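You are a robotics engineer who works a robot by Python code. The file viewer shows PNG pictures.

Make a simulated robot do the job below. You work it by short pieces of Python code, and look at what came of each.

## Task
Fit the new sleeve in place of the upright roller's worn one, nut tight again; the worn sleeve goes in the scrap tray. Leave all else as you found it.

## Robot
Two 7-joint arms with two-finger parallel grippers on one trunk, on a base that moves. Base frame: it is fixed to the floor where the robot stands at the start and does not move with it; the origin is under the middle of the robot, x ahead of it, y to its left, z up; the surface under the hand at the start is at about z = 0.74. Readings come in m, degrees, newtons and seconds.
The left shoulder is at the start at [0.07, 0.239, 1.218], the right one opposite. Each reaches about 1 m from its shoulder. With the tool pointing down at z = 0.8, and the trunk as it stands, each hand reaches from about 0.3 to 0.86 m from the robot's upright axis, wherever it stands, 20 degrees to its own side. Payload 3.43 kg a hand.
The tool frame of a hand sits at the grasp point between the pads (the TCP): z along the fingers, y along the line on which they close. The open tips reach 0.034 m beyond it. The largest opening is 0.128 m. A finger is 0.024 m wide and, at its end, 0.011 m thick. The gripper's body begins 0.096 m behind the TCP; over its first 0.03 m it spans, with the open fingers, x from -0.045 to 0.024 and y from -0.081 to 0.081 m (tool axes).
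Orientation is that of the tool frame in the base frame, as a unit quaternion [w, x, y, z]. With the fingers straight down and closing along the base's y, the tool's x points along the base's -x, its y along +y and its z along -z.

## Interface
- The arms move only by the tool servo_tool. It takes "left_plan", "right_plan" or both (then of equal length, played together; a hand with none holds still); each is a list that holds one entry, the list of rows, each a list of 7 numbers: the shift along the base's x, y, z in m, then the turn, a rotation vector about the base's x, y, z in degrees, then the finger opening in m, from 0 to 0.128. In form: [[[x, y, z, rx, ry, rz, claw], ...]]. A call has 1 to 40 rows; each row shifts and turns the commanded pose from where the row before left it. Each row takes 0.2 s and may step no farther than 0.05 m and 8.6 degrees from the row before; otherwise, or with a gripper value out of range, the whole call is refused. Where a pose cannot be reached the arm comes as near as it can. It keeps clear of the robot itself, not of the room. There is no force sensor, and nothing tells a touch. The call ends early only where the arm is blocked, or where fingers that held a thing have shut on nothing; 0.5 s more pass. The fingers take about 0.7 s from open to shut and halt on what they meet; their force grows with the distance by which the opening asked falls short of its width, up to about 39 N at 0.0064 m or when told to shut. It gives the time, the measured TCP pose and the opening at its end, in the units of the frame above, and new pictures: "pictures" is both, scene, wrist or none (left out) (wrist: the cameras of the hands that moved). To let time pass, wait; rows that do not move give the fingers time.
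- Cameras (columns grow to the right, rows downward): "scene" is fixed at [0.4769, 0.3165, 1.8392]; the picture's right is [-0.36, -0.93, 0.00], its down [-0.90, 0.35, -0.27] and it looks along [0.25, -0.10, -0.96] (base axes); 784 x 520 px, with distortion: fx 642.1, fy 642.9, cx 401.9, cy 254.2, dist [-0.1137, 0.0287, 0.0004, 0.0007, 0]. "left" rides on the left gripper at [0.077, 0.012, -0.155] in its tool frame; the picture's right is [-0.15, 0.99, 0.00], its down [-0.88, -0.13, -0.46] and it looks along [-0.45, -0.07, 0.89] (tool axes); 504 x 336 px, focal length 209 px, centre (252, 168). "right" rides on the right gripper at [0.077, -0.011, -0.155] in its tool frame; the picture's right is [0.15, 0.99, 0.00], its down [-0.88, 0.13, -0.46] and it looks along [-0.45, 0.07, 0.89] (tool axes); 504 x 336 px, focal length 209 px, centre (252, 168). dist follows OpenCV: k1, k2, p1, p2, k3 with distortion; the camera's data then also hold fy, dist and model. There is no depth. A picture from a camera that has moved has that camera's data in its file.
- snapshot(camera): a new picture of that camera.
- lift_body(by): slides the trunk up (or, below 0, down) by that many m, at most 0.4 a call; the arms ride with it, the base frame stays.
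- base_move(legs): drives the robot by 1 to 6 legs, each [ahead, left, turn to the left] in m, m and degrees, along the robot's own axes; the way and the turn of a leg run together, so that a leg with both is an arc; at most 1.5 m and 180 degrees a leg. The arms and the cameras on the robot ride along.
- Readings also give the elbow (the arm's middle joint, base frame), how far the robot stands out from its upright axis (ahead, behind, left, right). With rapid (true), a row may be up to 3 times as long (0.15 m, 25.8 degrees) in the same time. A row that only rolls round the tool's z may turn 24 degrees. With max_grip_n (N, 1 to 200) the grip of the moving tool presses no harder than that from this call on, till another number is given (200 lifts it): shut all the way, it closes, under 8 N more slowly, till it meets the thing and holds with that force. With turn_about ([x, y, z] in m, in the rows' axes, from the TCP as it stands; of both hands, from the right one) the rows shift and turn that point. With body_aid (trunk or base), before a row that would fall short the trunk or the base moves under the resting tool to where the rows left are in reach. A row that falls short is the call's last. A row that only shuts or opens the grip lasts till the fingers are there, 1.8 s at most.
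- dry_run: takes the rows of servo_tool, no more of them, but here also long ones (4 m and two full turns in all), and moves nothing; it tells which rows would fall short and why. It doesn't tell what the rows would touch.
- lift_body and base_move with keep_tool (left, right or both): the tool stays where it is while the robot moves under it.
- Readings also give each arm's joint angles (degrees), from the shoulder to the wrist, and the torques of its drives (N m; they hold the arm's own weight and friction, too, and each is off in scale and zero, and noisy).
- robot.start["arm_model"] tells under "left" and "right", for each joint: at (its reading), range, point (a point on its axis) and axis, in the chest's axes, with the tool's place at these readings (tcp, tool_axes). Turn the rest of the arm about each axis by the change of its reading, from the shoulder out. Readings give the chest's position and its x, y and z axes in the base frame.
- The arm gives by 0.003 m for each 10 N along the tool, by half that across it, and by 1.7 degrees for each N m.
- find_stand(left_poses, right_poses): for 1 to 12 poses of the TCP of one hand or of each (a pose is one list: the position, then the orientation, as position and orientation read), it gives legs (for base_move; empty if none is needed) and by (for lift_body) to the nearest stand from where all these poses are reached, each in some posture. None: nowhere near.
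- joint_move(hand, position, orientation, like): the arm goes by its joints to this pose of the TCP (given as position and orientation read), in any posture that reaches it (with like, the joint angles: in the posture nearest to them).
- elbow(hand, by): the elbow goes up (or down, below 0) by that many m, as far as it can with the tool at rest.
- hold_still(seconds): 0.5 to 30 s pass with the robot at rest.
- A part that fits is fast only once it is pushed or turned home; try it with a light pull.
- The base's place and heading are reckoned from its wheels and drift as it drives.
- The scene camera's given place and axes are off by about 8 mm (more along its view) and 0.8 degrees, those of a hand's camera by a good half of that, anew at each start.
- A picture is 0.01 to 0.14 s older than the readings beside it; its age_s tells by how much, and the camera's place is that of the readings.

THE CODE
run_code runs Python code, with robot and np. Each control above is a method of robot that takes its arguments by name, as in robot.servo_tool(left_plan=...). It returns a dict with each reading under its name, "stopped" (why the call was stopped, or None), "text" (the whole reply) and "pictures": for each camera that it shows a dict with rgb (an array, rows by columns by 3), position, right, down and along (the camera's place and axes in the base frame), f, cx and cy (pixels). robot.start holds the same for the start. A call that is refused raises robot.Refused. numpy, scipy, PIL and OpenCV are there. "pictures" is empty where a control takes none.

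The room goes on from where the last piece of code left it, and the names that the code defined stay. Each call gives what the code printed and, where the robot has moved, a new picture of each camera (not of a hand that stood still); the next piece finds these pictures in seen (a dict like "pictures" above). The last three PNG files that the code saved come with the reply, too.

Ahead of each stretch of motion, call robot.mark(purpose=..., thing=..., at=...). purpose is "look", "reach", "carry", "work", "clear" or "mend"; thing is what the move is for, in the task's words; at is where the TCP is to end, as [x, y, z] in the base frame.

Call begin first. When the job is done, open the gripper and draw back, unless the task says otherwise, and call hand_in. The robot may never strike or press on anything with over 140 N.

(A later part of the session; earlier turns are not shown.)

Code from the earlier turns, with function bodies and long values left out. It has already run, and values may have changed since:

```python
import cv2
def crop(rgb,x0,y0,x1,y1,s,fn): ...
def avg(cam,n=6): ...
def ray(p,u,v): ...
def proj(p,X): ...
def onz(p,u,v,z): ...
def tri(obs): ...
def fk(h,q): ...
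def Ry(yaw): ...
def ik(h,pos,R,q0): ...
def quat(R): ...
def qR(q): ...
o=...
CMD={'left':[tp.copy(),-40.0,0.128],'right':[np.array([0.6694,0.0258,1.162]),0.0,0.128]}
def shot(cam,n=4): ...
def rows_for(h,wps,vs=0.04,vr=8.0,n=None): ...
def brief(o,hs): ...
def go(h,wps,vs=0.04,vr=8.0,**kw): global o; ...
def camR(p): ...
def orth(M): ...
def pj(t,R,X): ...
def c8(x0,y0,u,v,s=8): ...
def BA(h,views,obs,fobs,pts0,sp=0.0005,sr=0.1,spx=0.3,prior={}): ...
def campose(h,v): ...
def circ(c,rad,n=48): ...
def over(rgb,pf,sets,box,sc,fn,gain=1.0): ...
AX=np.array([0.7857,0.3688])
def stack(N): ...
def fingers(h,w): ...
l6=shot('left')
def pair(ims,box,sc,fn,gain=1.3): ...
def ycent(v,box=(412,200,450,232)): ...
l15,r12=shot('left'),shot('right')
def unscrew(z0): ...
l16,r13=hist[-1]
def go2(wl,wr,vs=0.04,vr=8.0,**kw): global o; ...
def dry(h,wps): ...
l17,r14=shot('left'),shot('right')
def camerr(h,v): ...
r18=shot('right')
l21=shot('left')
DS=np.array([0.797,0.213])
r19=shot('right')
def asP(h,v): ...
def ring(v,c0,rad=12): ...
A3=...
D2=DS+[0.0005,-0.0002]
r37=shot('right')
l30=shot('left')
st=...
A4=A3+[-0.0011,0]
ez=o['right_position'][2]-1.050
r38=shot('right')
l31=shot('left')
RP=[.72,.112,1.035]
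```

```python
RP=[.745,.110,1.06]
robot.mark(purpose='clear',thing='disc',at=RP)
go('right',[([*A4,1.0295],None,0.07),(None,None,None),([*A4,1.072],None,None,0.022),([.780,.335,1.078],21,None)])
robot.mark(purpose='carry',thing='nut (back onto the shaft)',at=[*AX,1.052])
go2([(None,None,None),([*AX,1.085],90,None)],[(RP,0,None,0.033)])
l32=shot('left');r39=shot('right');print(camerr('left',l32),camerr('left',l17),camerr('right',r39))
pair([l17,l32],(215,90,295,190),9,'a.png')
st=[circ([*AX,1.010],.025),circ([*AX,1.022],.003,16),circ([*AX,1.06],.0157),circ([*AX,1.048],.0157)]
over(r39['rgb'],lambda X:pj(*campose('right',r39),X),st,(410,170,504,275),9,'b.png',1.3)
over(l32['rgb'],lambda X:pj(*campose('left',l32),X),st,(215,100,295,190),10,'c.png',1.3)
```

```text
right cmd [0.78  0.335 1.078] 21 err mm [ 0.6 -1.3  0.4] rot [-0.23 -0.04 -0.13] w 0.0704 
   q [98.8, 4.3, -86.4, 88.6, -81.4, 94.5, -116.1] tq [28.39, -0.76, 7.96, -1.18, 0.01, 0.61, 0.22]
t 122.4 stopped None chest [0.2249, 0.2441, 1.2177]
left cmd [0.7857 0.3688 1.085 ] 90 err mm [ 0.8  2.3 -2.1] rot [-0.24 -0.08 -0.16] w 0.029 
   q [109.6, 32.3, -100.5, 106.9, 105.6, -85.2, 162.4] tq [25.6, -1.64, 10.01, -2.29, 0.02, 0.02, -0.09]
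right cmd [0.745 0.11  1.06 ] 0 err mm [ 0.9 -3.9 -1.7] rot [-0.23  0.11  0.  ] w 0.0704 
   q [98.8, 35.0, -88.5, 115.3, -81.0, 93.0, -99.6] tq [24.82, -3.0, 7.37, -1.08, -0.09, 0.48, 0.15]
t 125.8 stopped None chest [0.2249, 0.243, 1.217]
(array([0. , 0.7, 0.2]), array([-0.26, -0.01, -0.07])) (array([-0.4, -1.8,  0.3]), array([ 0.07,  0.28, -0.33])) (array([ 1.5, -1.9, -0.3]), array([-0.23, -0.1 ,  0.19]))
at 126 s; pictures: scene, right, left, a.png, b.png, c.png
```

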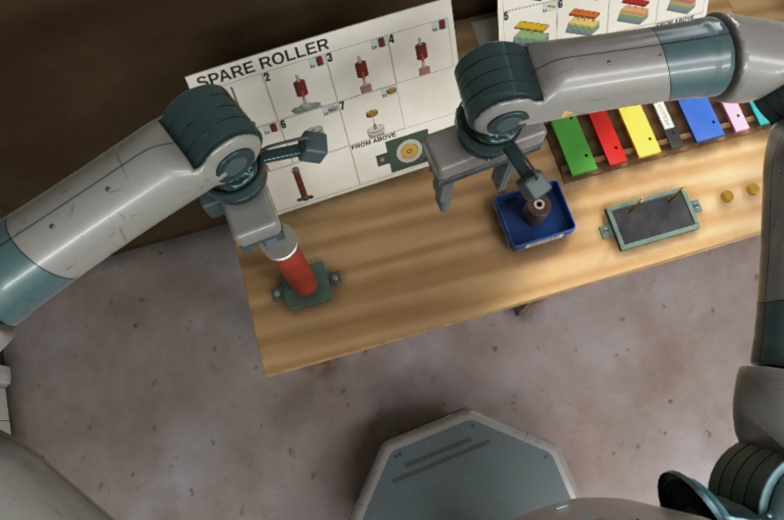

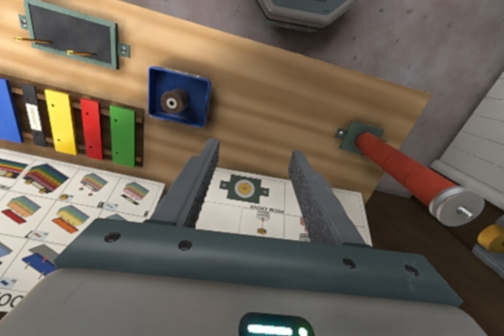

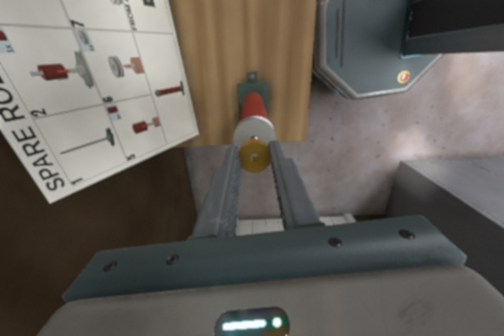

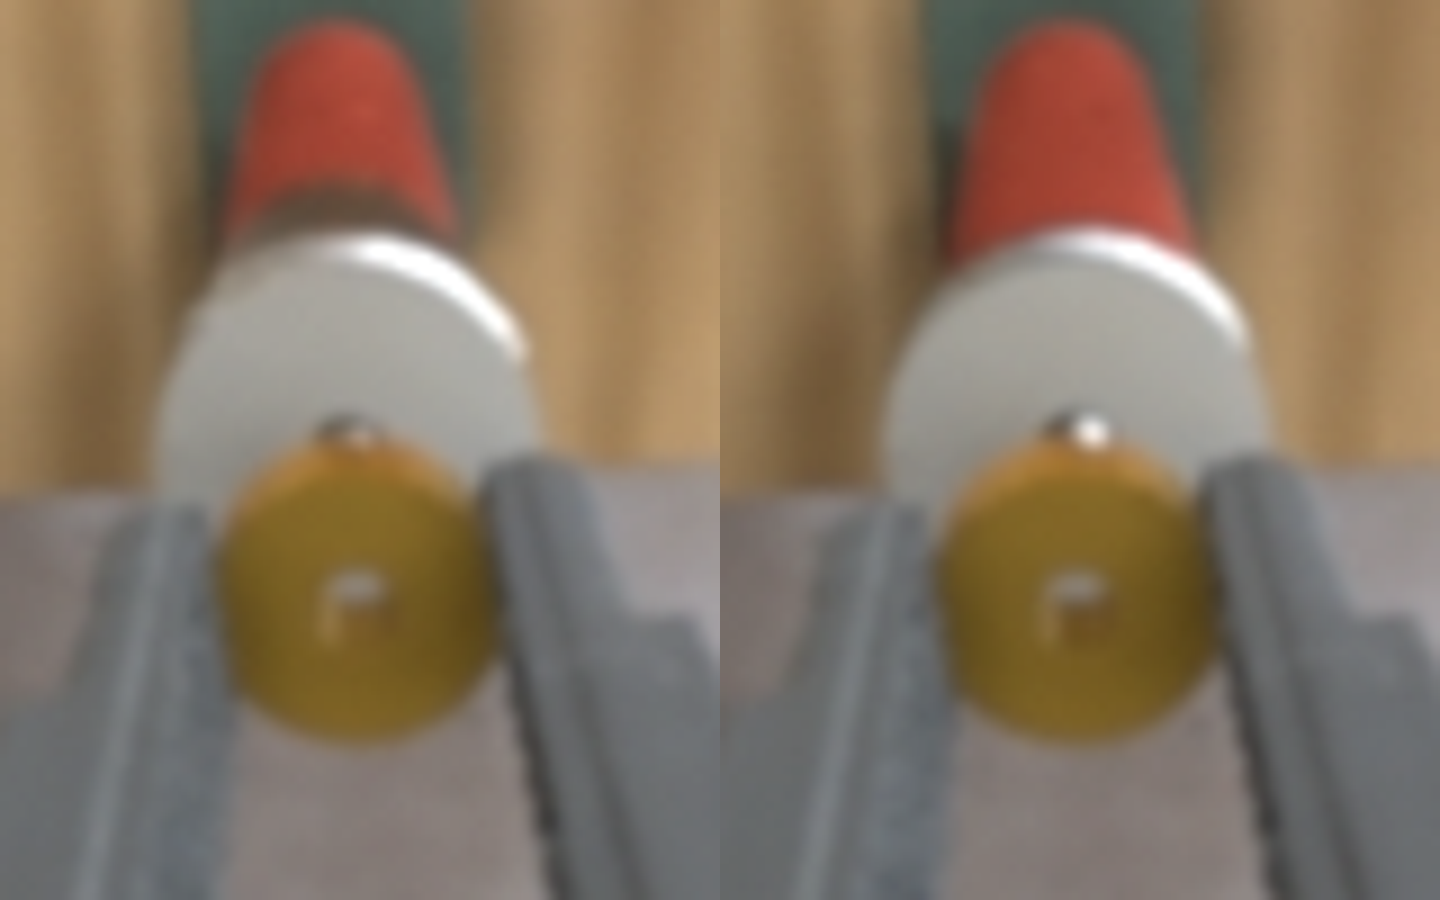

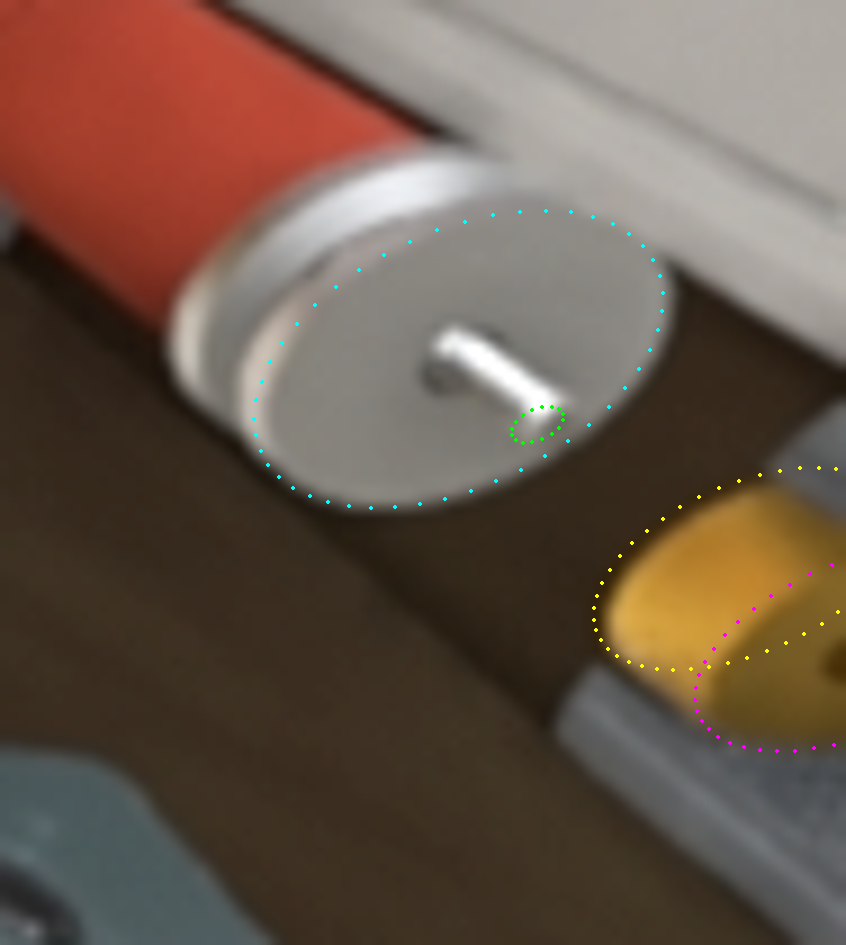

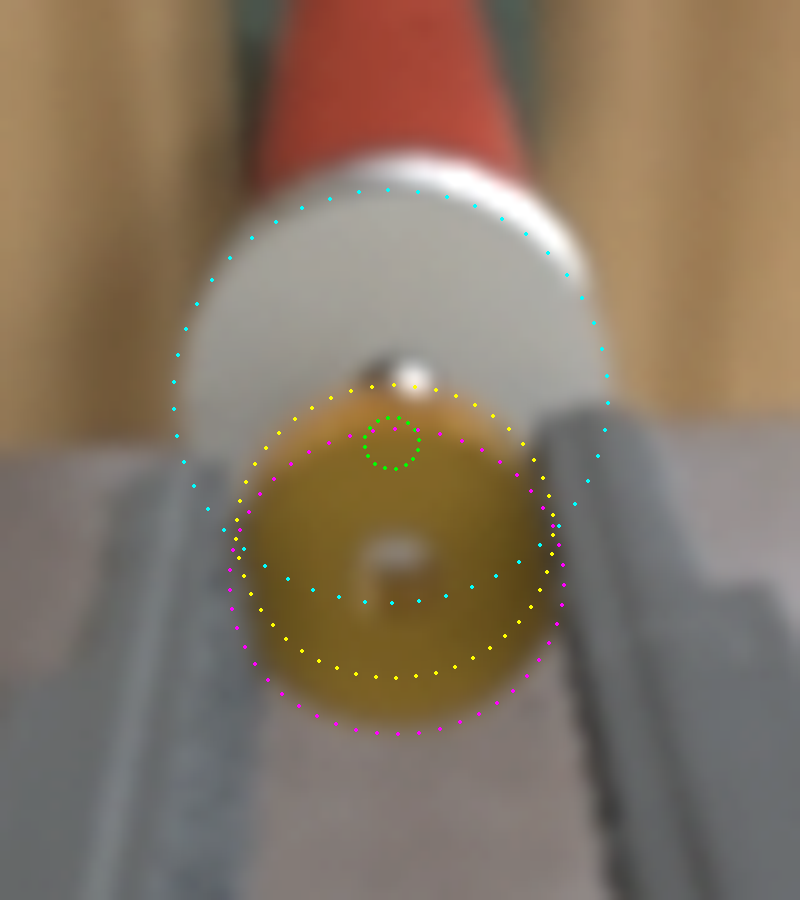

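```python
A5=AX+[-0.0003,-0.0004]
go('left',[([*A5,1.063],None,None,0.011),([*A5,1.0505],None,None,0.0025)],max_grip_n=200)
l33=shot('left');r40=shot('right');print(camerr('left',l33))
pair([l15,l16,l33],(225,110,285,190),9,'a.png');pair([r39,r40],(414,170,504,265),9,'b.png')
```

```text
left cmd [0.7854 0.3684 1.0505] 90 err mm [0.9 1.9 1.8] rot [-0.16  0.   -0.32] w 0.029 
   q [106.9, 32.3, -101.7, 108.0, 102.6, -83.2, 163.3] tq [24.47, -1.25, 9.44, -1.68, -0.33, 0.13, -0.09]
t 127.6 stopped None chest [0.2246, 0.2427, 1.2171]
(array([-1.5,  1.2,  2.2]), array([-0.13,  0.07, -0.25]))
at 128 s; pictures: scene, left, a.png, b.png
```

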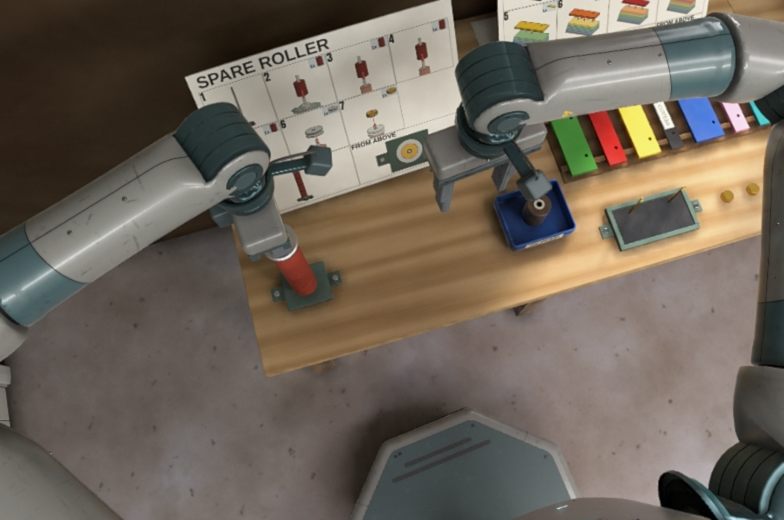

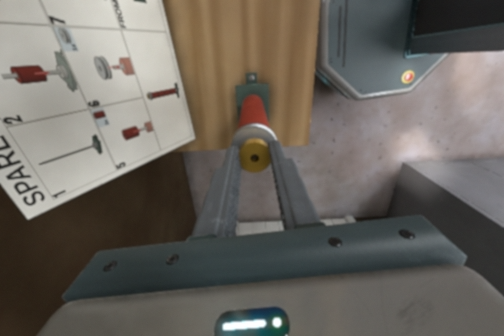

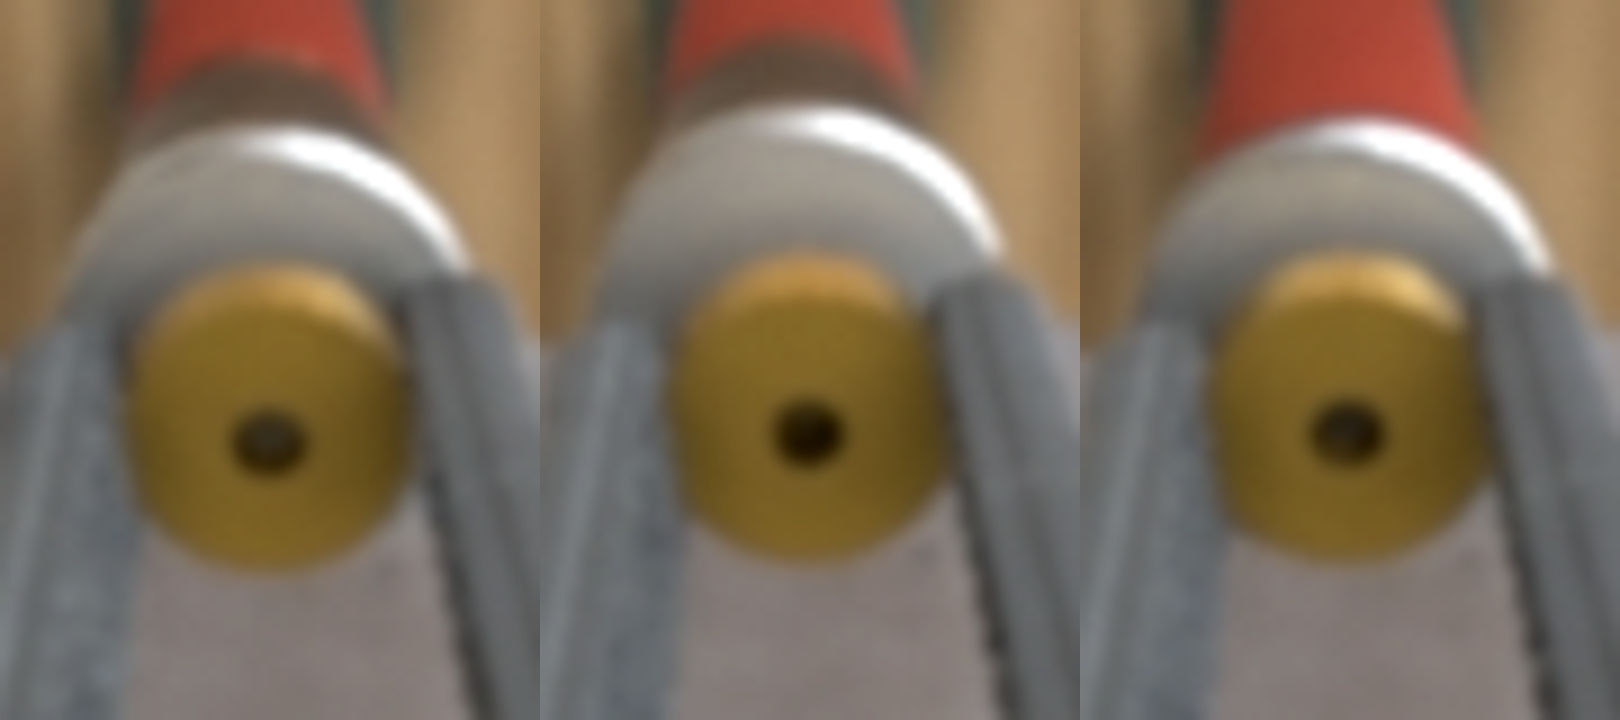

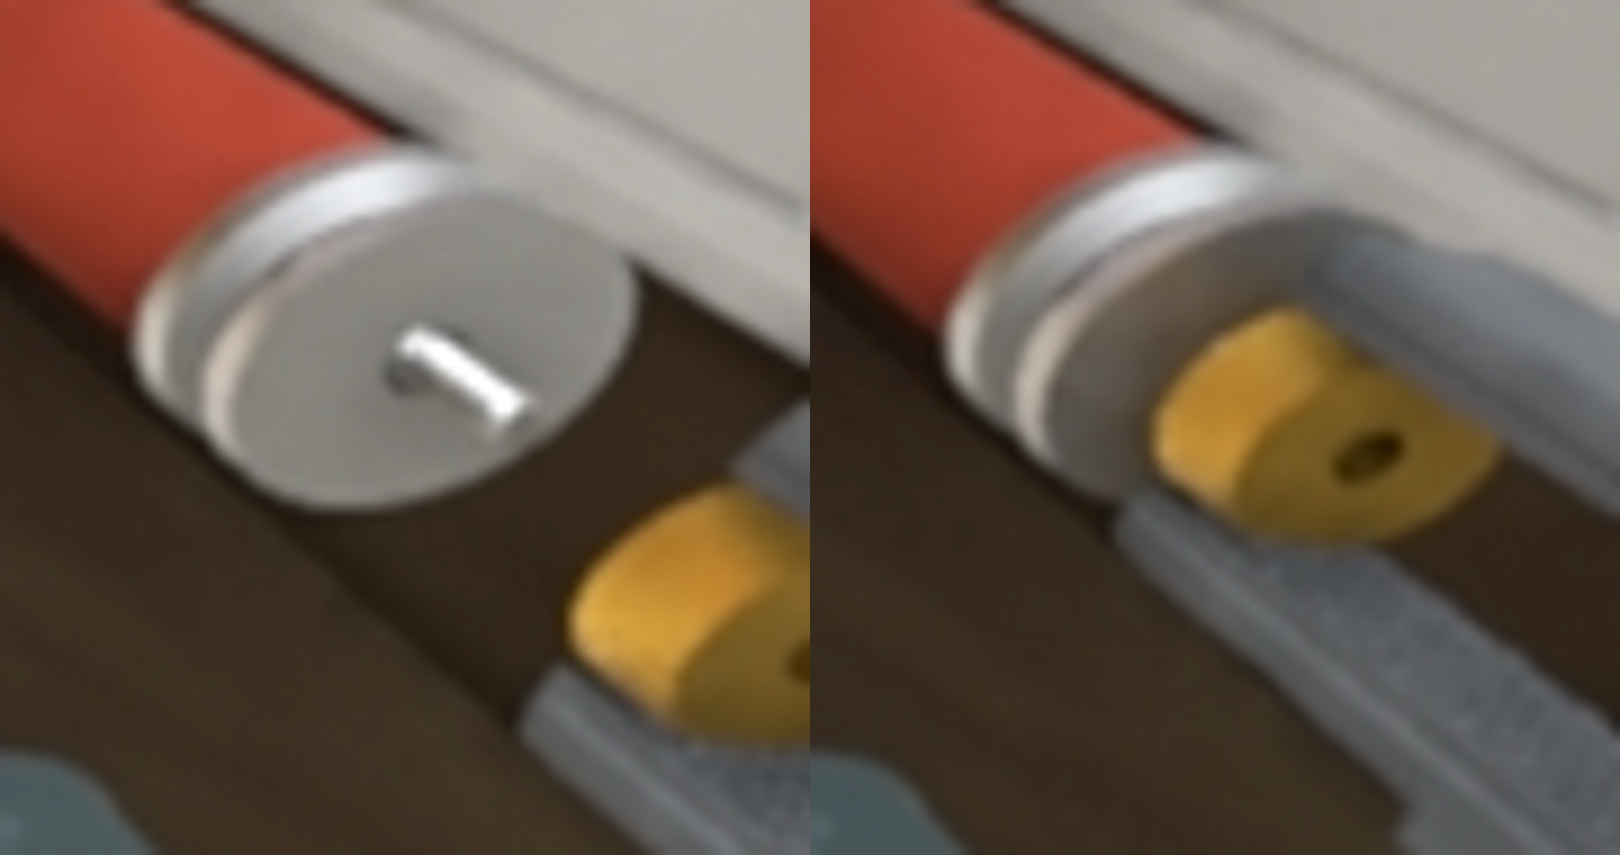

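```python
def hole(v,box=(458,208,486,228)):
    x0,y0,x1,y1=box;return ycent(v,(440,195,495,235))
def ledge(v):
    a=cv2.resize(v['rgb'][205:226,438:462].astype(np.float32),None,fx=10,fy=10,interpolation=cv2.INTER_CUBIC)
    d=a[...,0]-a[...,2];m=d>0.55*np.percentile(d,98)
    return 438+np.where(m.any(0))[0].min()/10
print('px/mm',pj(*campose('right',r40),[*AX,1.013])-pj(*campose('right',r40),[*AX,1.012]),ledge(r40))
robot.mark(purpose='work',thing='nut (screw down)',at=[*AX,1.047])
go('left',[([*AX,1.050],66,None)])
go('left',[([*AX,1.0492],-240,None)],vr=22)
l34=shot('left')
go('left',[([*AX,1.0508],None,0.044),(None,None,None),(None,90,None)],vr=23)
l35=shot('left');r41=shot('right');print(ledge(r41))
pair([l33,l34,l35],(225,110,285,190),9,'a.png');pair([r40,r41],(414,170,504,265),9,'b.png')
```

```text
px/mm [[0.7441 0.5316]] 452.4
left cmd [0.7857 0.3688 1.05  ] 66 err mm [0.9 1.4 2.2] rot [-0.1  -0.06 -0.18] w 0.029 
   q [105.2, 32.6, -99.4, 107.9, 101.7, -85.0, 139.8] tq [23.38, -1.84, 8.48, -1.43, -0.1, -0.11, -0.1]
t 128.8 stopped None chest [0.2244, 0.2425, 1.217]
left cmd [0.7857 0.3688 1.0492] -240 err mm [-0.5  0.2  1.5] rot [-0.1   0.06 -0.1 ] w 0.029 
   q [94.5, 32.9, -85.0, 108.1, 95.7, -95.8, -164.3] tq [23.59, -0.57, 8.69, -0.76, -0.31, 0.03, -0.1]
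t 132.4 stopped None chest [0.2243, 0.2422, 1.2176]
left cmd [0.7857 0.3688 1.0508] 90 err mm [-0.2  0.8 -0.3] rot [-0.08 -0.08 -0.16] w 0.0439 
   q [106.5, 32.4, -101.5, 108.1, 102.2, -83.3, 163.6] tq [25.37, -1.59, 9.44, -1.14, -0.04, 0.07, -0.02]
t 136.4 stopped None chest [0.2249, 0.2422, 1.2182]
451.8
at 136 s; pictures: scene, left, a.png, b.png
```

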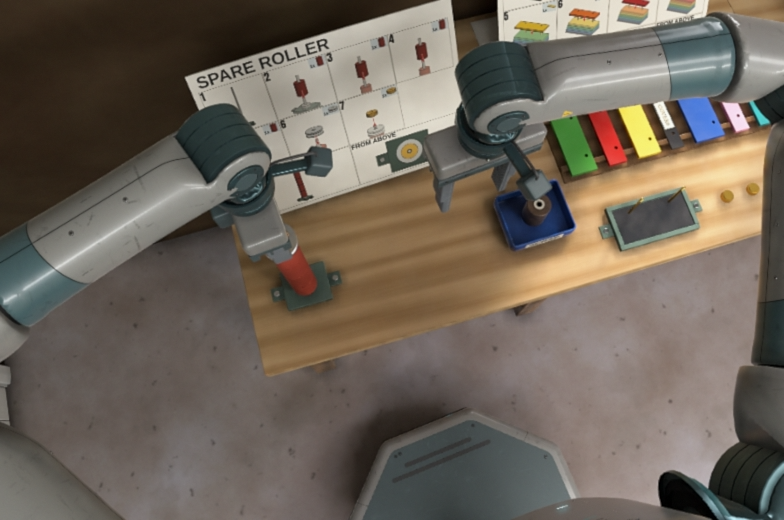

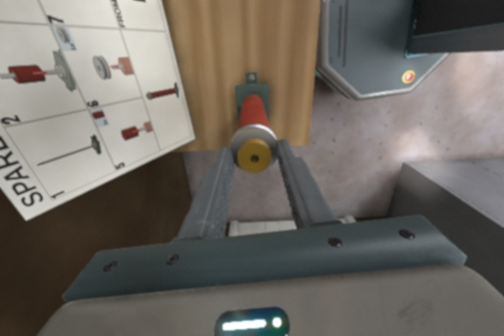

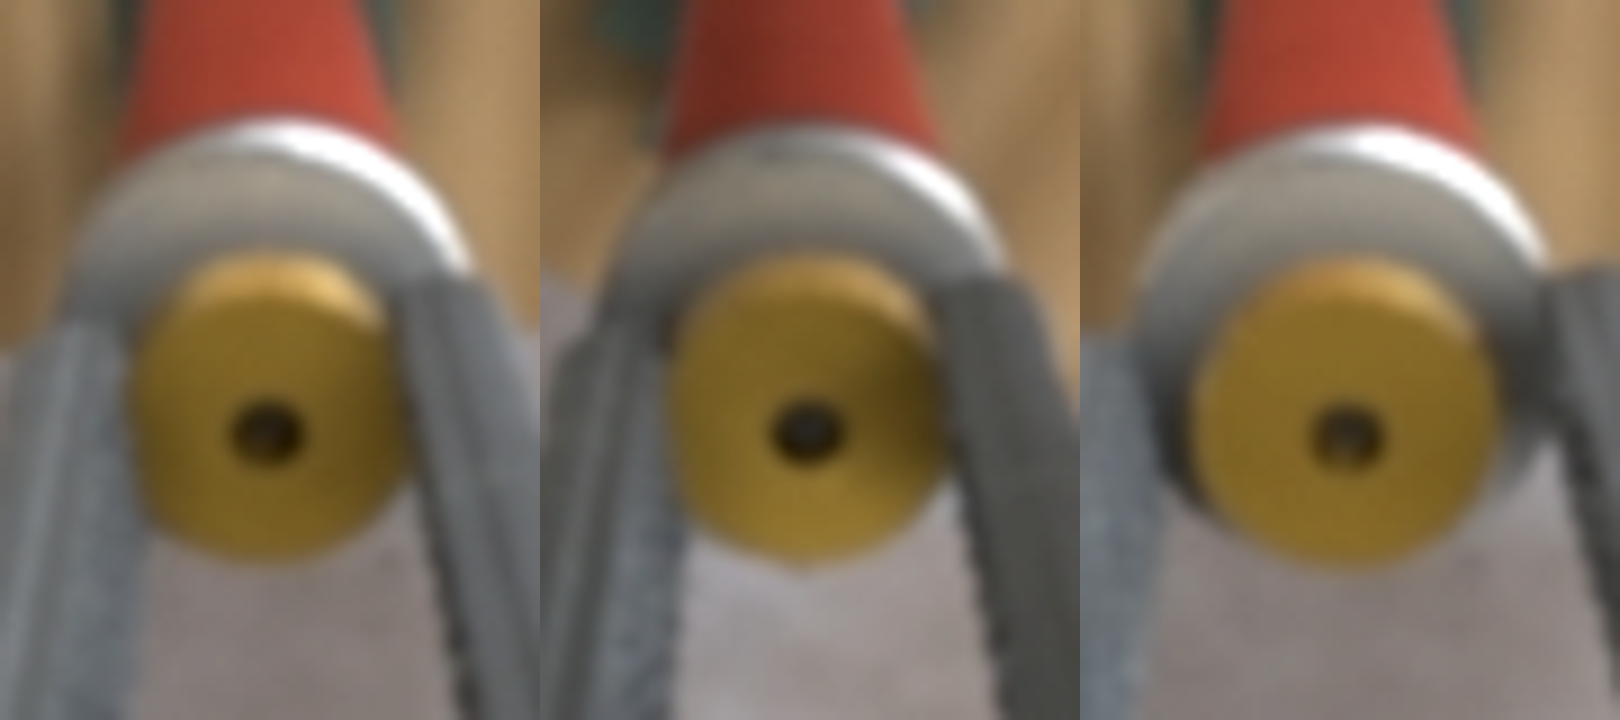

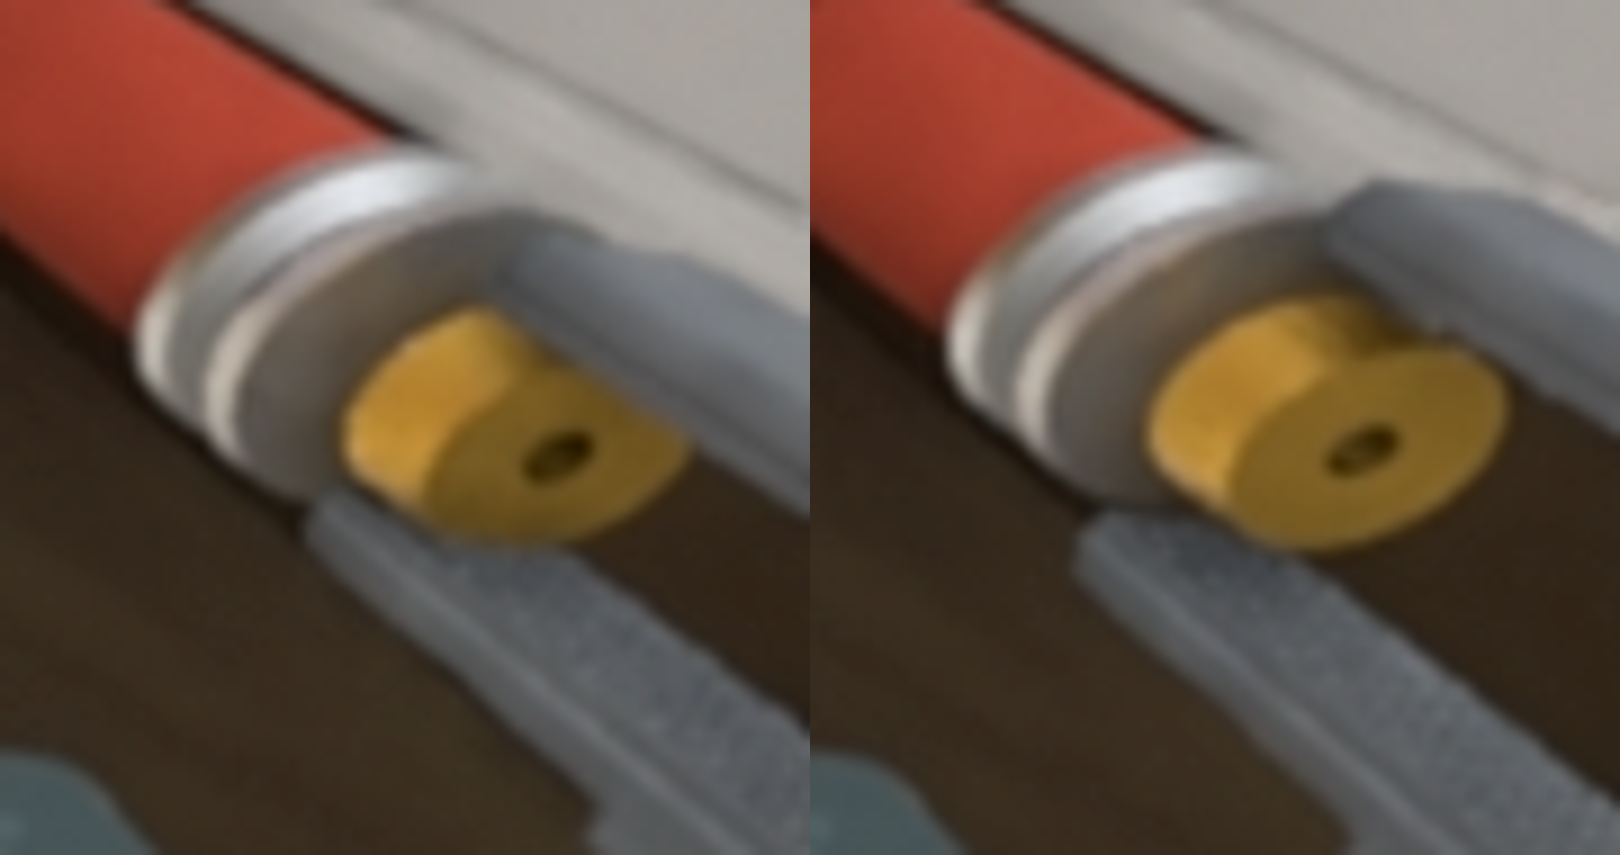

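```python
robot.mark(purpose='work',thing='nut (screw down)',at=[*AX,1.047])
z0=1.0508;H=[]
for i in range(2):
    go('left',[(None,None,0.0),([*AX,z0-0.002],-240,None)],vr=22)
    if o['stopped'] or abs(o['left_joint torques'][6])>0.3: print('resistance');break
    z0-=0.00112
    go('left',[([*AX,z0],None,0.044),(None,None,None),(None,90,None)],vr=23)
    H.append((shot('left'),shot('right')));print(ledge(H[-1][1]))
pair([l35]+[h[0] for h in H],(225,110,285,190),9,'a.png');pair([r41,shot('right')],(414,170,504,265),9,'b.png')
```

```text
left cmd [0.7857 0.3688 1.0488] -240 err mm [-0.2  1.3 -0.4] rot [ 0.37  0.18 -0.26] w 0.0306 
   q [94.4, 32.7, -85.1, 107.9, 95.6, -96.1, -164.5] tq [26.51, -0.76, 10.37, -1.24, -0.91, 0.01, -0.09]
t 140.5 stopped None chest [0.2244, 0.2423, 1.2181]
left cmd [0.7857 0.3688 1.0497] 90 err mm [0.5 2.3 1.1] rot [ 0.08  0.08 -0.16] w 0.0447 
   q [106.9, 32.2, -101.9, 107.8, 102.7, -83.2, 163.4] tq [25.82, -1.73, 9.14, -0.83, -0.07, 0.04, -0.01]
t 144.7 stopped None chest [0.2251, 0.2421, 1.2171]
451.2
left cmd [0.7857 0.3688 1.0477] -240 err mm [-0.9  0.8  1. ] rot [ 0.02  0.26 -0.41] w 0.031 
   q [94.2, 32.9, -84.7, 107.9, 95.6, -96.0, -164.7] tq [26.39, -0.48, 10.52, -1.03, -0.87, 0.18, -0.12]
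t 148.8 stopped None chest [0.2247, 0.2422, 1.2176]
left cmd [0.7857 0.3688 1.0486] 90 err mm [-0.4  0.6 -0.2] rot [0.24 0.24 0.  ] w 0.0436 
   q [106.8, 32.1, -101.9, 107.9, 102.5, -83.2, 163.7] tq [26.45, -1.43, 9.22, -1.46, 0.0, 0.03, -0.08]
t 153.0 stopped None chest [0.2251, 0.2421, 1.2172]
450.4
at 153 s; pictures: scene, a.png, b.png
```

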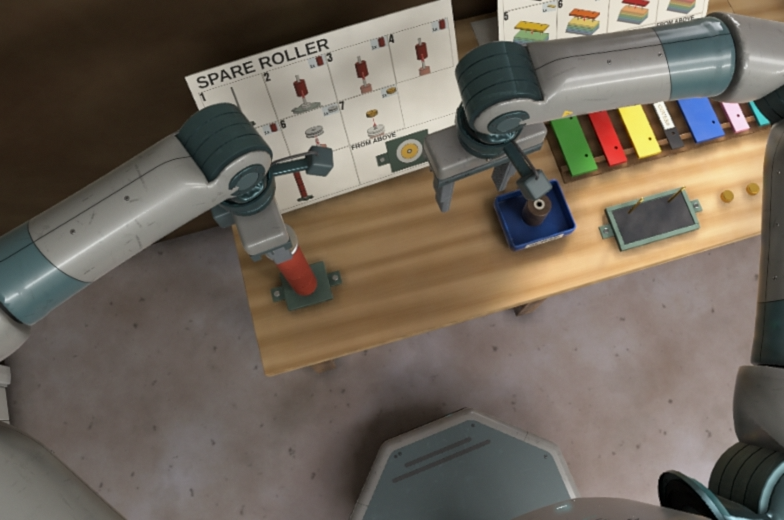

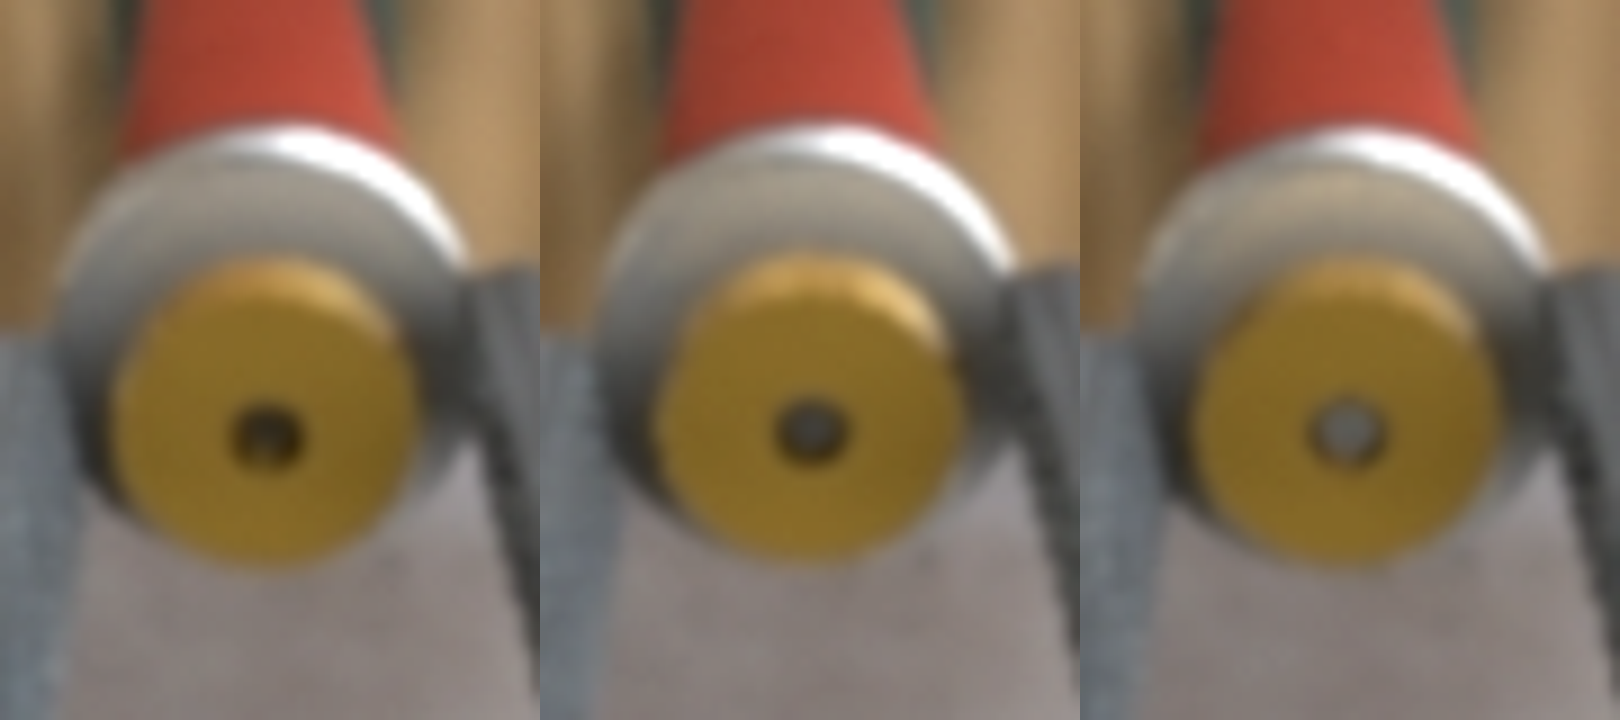

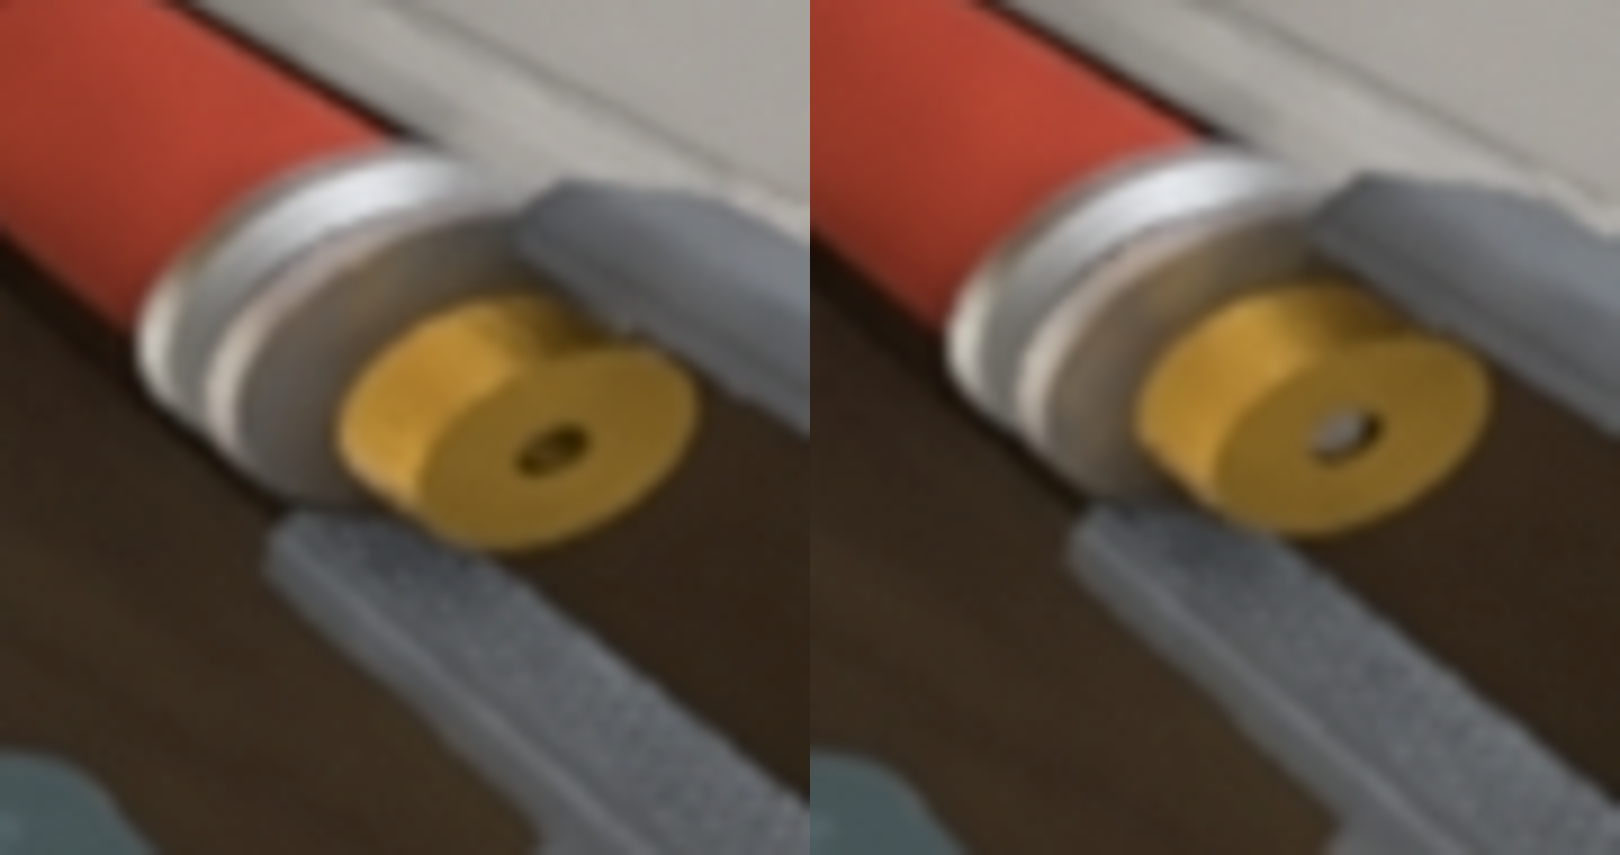

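```python
def resist(): return o['stopped'] or abs(o['left_joint torques'][6])>0.28
robot.mark(purpose='work',thing='nut (screw down and tighten)',at=[*AX,1.047])
go('left',[(None,None,0.0),([*AX,1.0473],-170,None)],vr=22)
if not resist(): go('left',[([*AX,1.047],-240,None)],vr=14)
if not resist():
    go('left',[([*AX,1.0474],None,0.044),(None,None,None),(None,90,None)],vr=23)
    H.append((shot('left'),shot('right')));print(ledge(H[-1][1]))
    go('left',[(None,None,0.0),([*AX,1.047],50,None)],vr=14)
    while not resist() and CMD['left'][1]>-195:
        go('left',[([*AX,CMD['left'][0][2]-0.00012],CMD['left'][1]-40,None)],vr=14)
l36=shot('left');r42=shot('right')
pair([l6,H[-1][0],l36],(225,110,285,190),9,'a.png');pair([H[-1][1],r42],(414,170,504,265),9,'b.png')
```

```text
left cmd [0.7857 0.3688 1.0473] -170 err mm [-1.5 -0.7 -1.1] rot [-0.14  0.33 -0.13] w 0.0287 
   q [95.8, 33.0, -87.0, 108.0, 96.6, -94.2, -94.5] tq [26.66, 0.03, 10.36, -1.58, -0.57, -0.55, -0.13]
t 156.5 stopped None chest [0.2249, 0.2418, 1.2169]
left cmd [0.7857 0.3688 1.047 ] -240 err mm [0.6 0.6 1.1] rot [ 0.11  0.2  -0.16] w 0.0287 
   q [94.5, 32.8, -85.0, 108.0, 95.8, -96.0, -164.4] tq [26.26, -0.95, 9.97, -1.27, -0.32, -0.07, -0.13]
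t 158.0 stopped None chest [0.2249, 0.2423, 1.2156]
left cmd [0.7857 0.3688 1.0474] 90 err mm [-0.6  0.9 -0.5] rot [0.08 0.08 0.  ] w 0.0441 
   q [106.1, 32.4, -101.4, 108.1, 102.0, -83.4, 163.8] tq [26.23, -1.48, 9.34, -1.25, 0.02, 0.05, -0.05]
t 162.3 stopped None chest [0.2245, 0.2406, 1.2179]
450.0
left cmd [0.7857 0.3688 1.047 ] 50 err mm [-0.1  0.7 -0.3] rot [0.06 0.15 0.05] w 0.0306 
   q [104.1, 32.6, -98.6, 108.0, 100.8, -85.6, 124.2] tq [25.35, -1.61, 10.02, -0.98, 0.22, -0.04, -0.09]
t 163.9 stopped None chest [0.2247, 0.2409, 1.2174]
left cmd [0.7857 0.3688 1.0469] 10 err mm [ 0.7 -0.8  0.2] rot [ 0.12 -0.1  -0.13] w 0.0306 
   q [102.1, 32.7, -95.8, 108.1, 99.5, -87.7, 84.8] tq [24.87, -1.46, 10.12, 0.03, 0.71, -0.19, -0.09]
t 165.0 stopped None chest [0.2246, 0.2417, 1.2179]
left cmd [0.7857 0.3688 1.0468] -30 err mm [-0.5  0.  -0.1] rot [-0.11  0.03 -0.38] w 0.0302 
   q [100.7, 33.0, -93.7, 108.2, 98.9, -89.1, 44.7] tq [25.89, -0.35, 9.84, -1.78, -0.45, -0.23, 0.01]
t 166.3 stopped None chest [0.224, 0.2416, 1.2169]
left cmd [0.7857 0.3688 1.0466] -70 err mm [-0.4 -0.1  0.1] rot [-0.09  0.07  0.52] w 0.0289 
   q [99.0, 33.0, -91.6, 108.1, 98.0, -90.7, 5.7] tq [25.88, -0.33, 9.91, -0.88, -0.47, -0.29, -0.45]
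t 167.4 stopped None chest [0.2252, 0.2419, 1.2172]
at 167 s; pictures: scene, left, a.png, b.png
```

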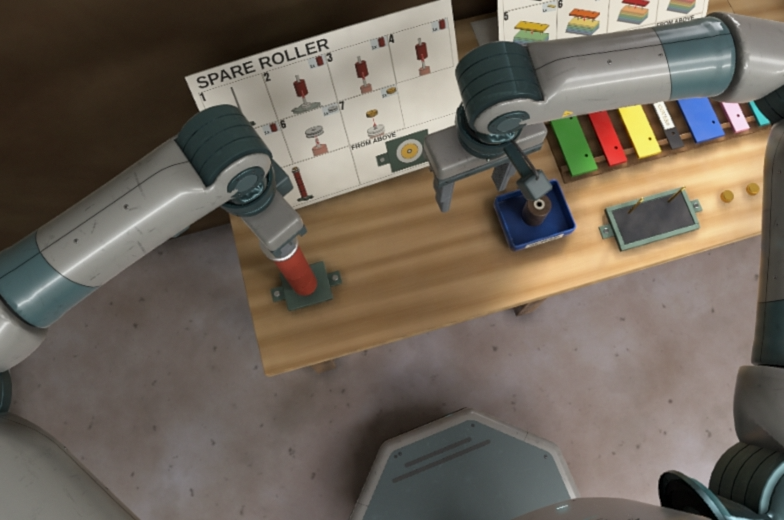

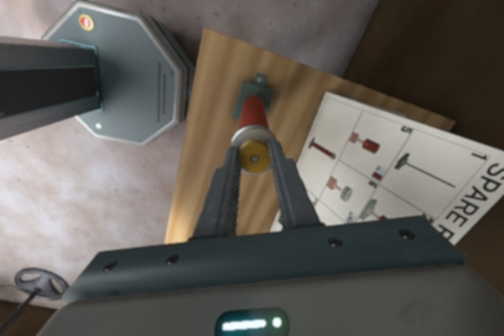

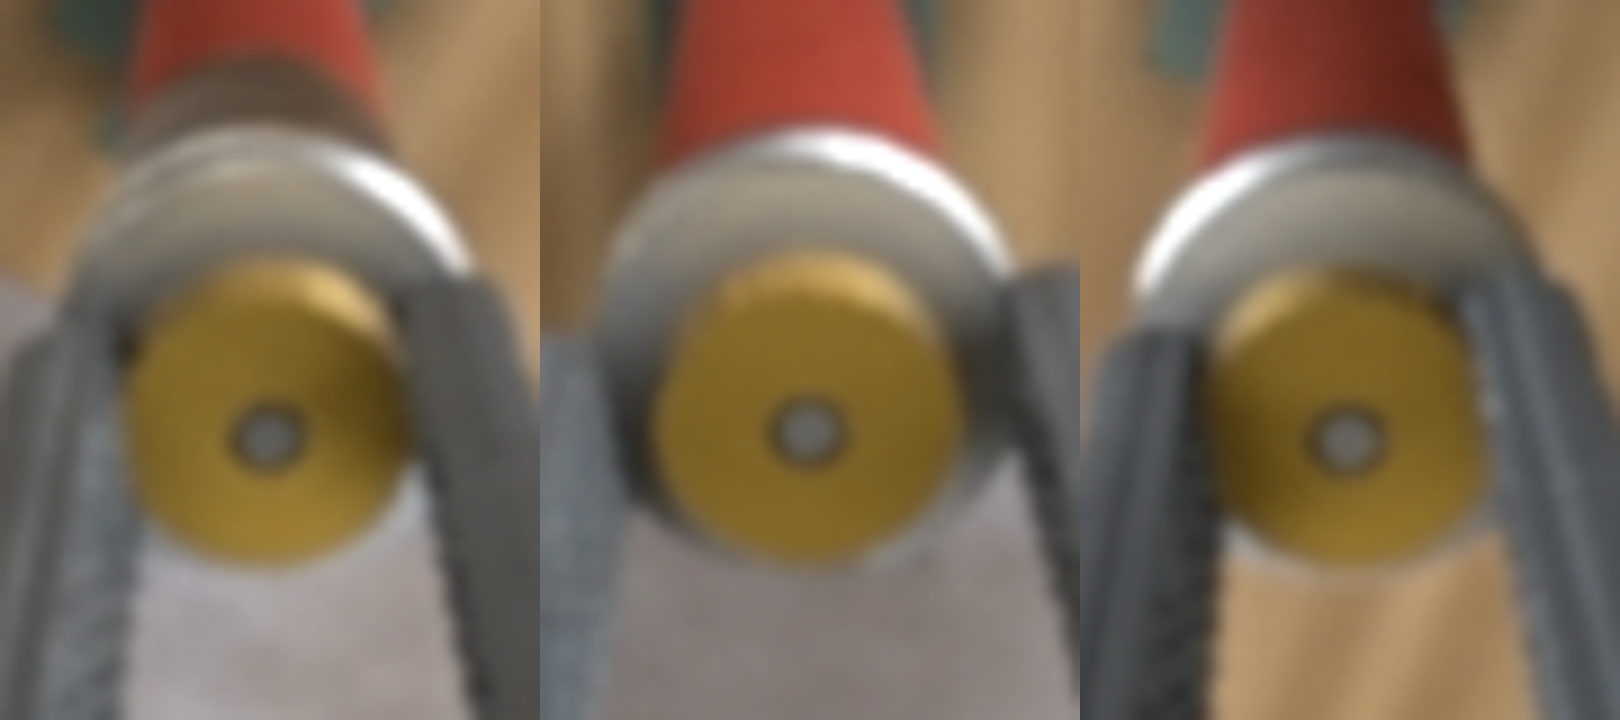

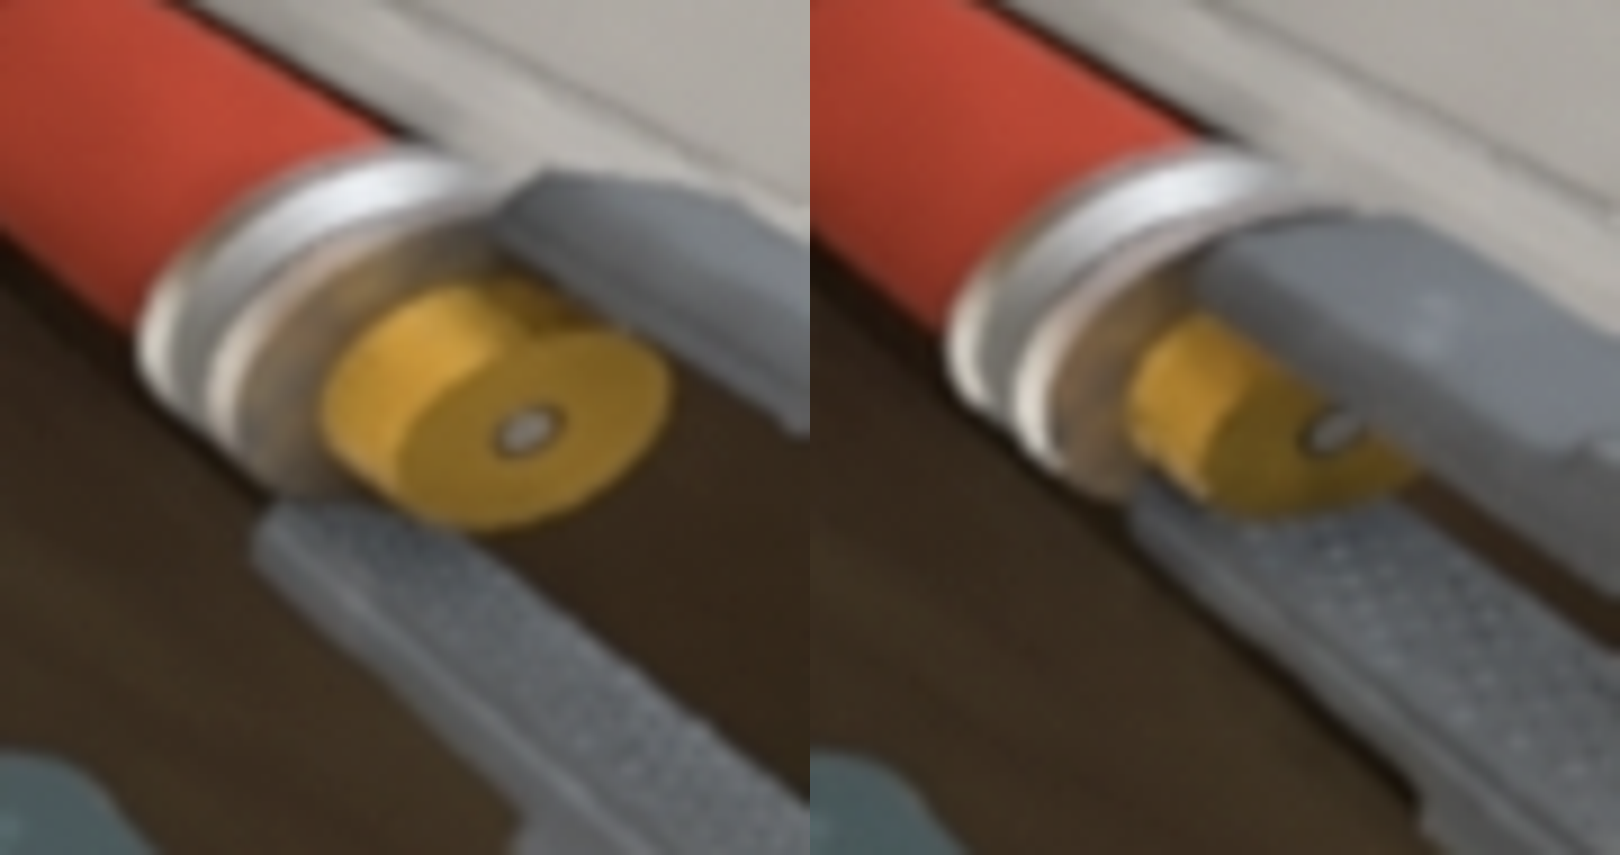

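```python
robot.mark(purpose='work',thing='nut (tighten)',at=[*AX,1.0466])
go('left',[(None,-86,None)],vr=4)
l37=shot('left');r43=shot('right')
pair([l6,l36,l37],(225,110,285,190),9,'a.png');pair([r42,r43],(414,170,504,265),9,'b.png')
```

```text
left cmd [0.7857 0.3688 1.0466] -86 err mm [-0.3  0.1  0.1] rot [-0.01  0.16  1.27] w 0.029 
   q [98.8, 33.0, -91.4, 107.9, 98.1, -90.9, -9.8] tq [26.62, -0.97, 9.54, -0.37, -0.48, 0.0, -0.78]
t 168.6 stopped None chest [0.2251, 0.242, 1.2172]
at 169 s; pictures: scene, left, a.png, b.png
```

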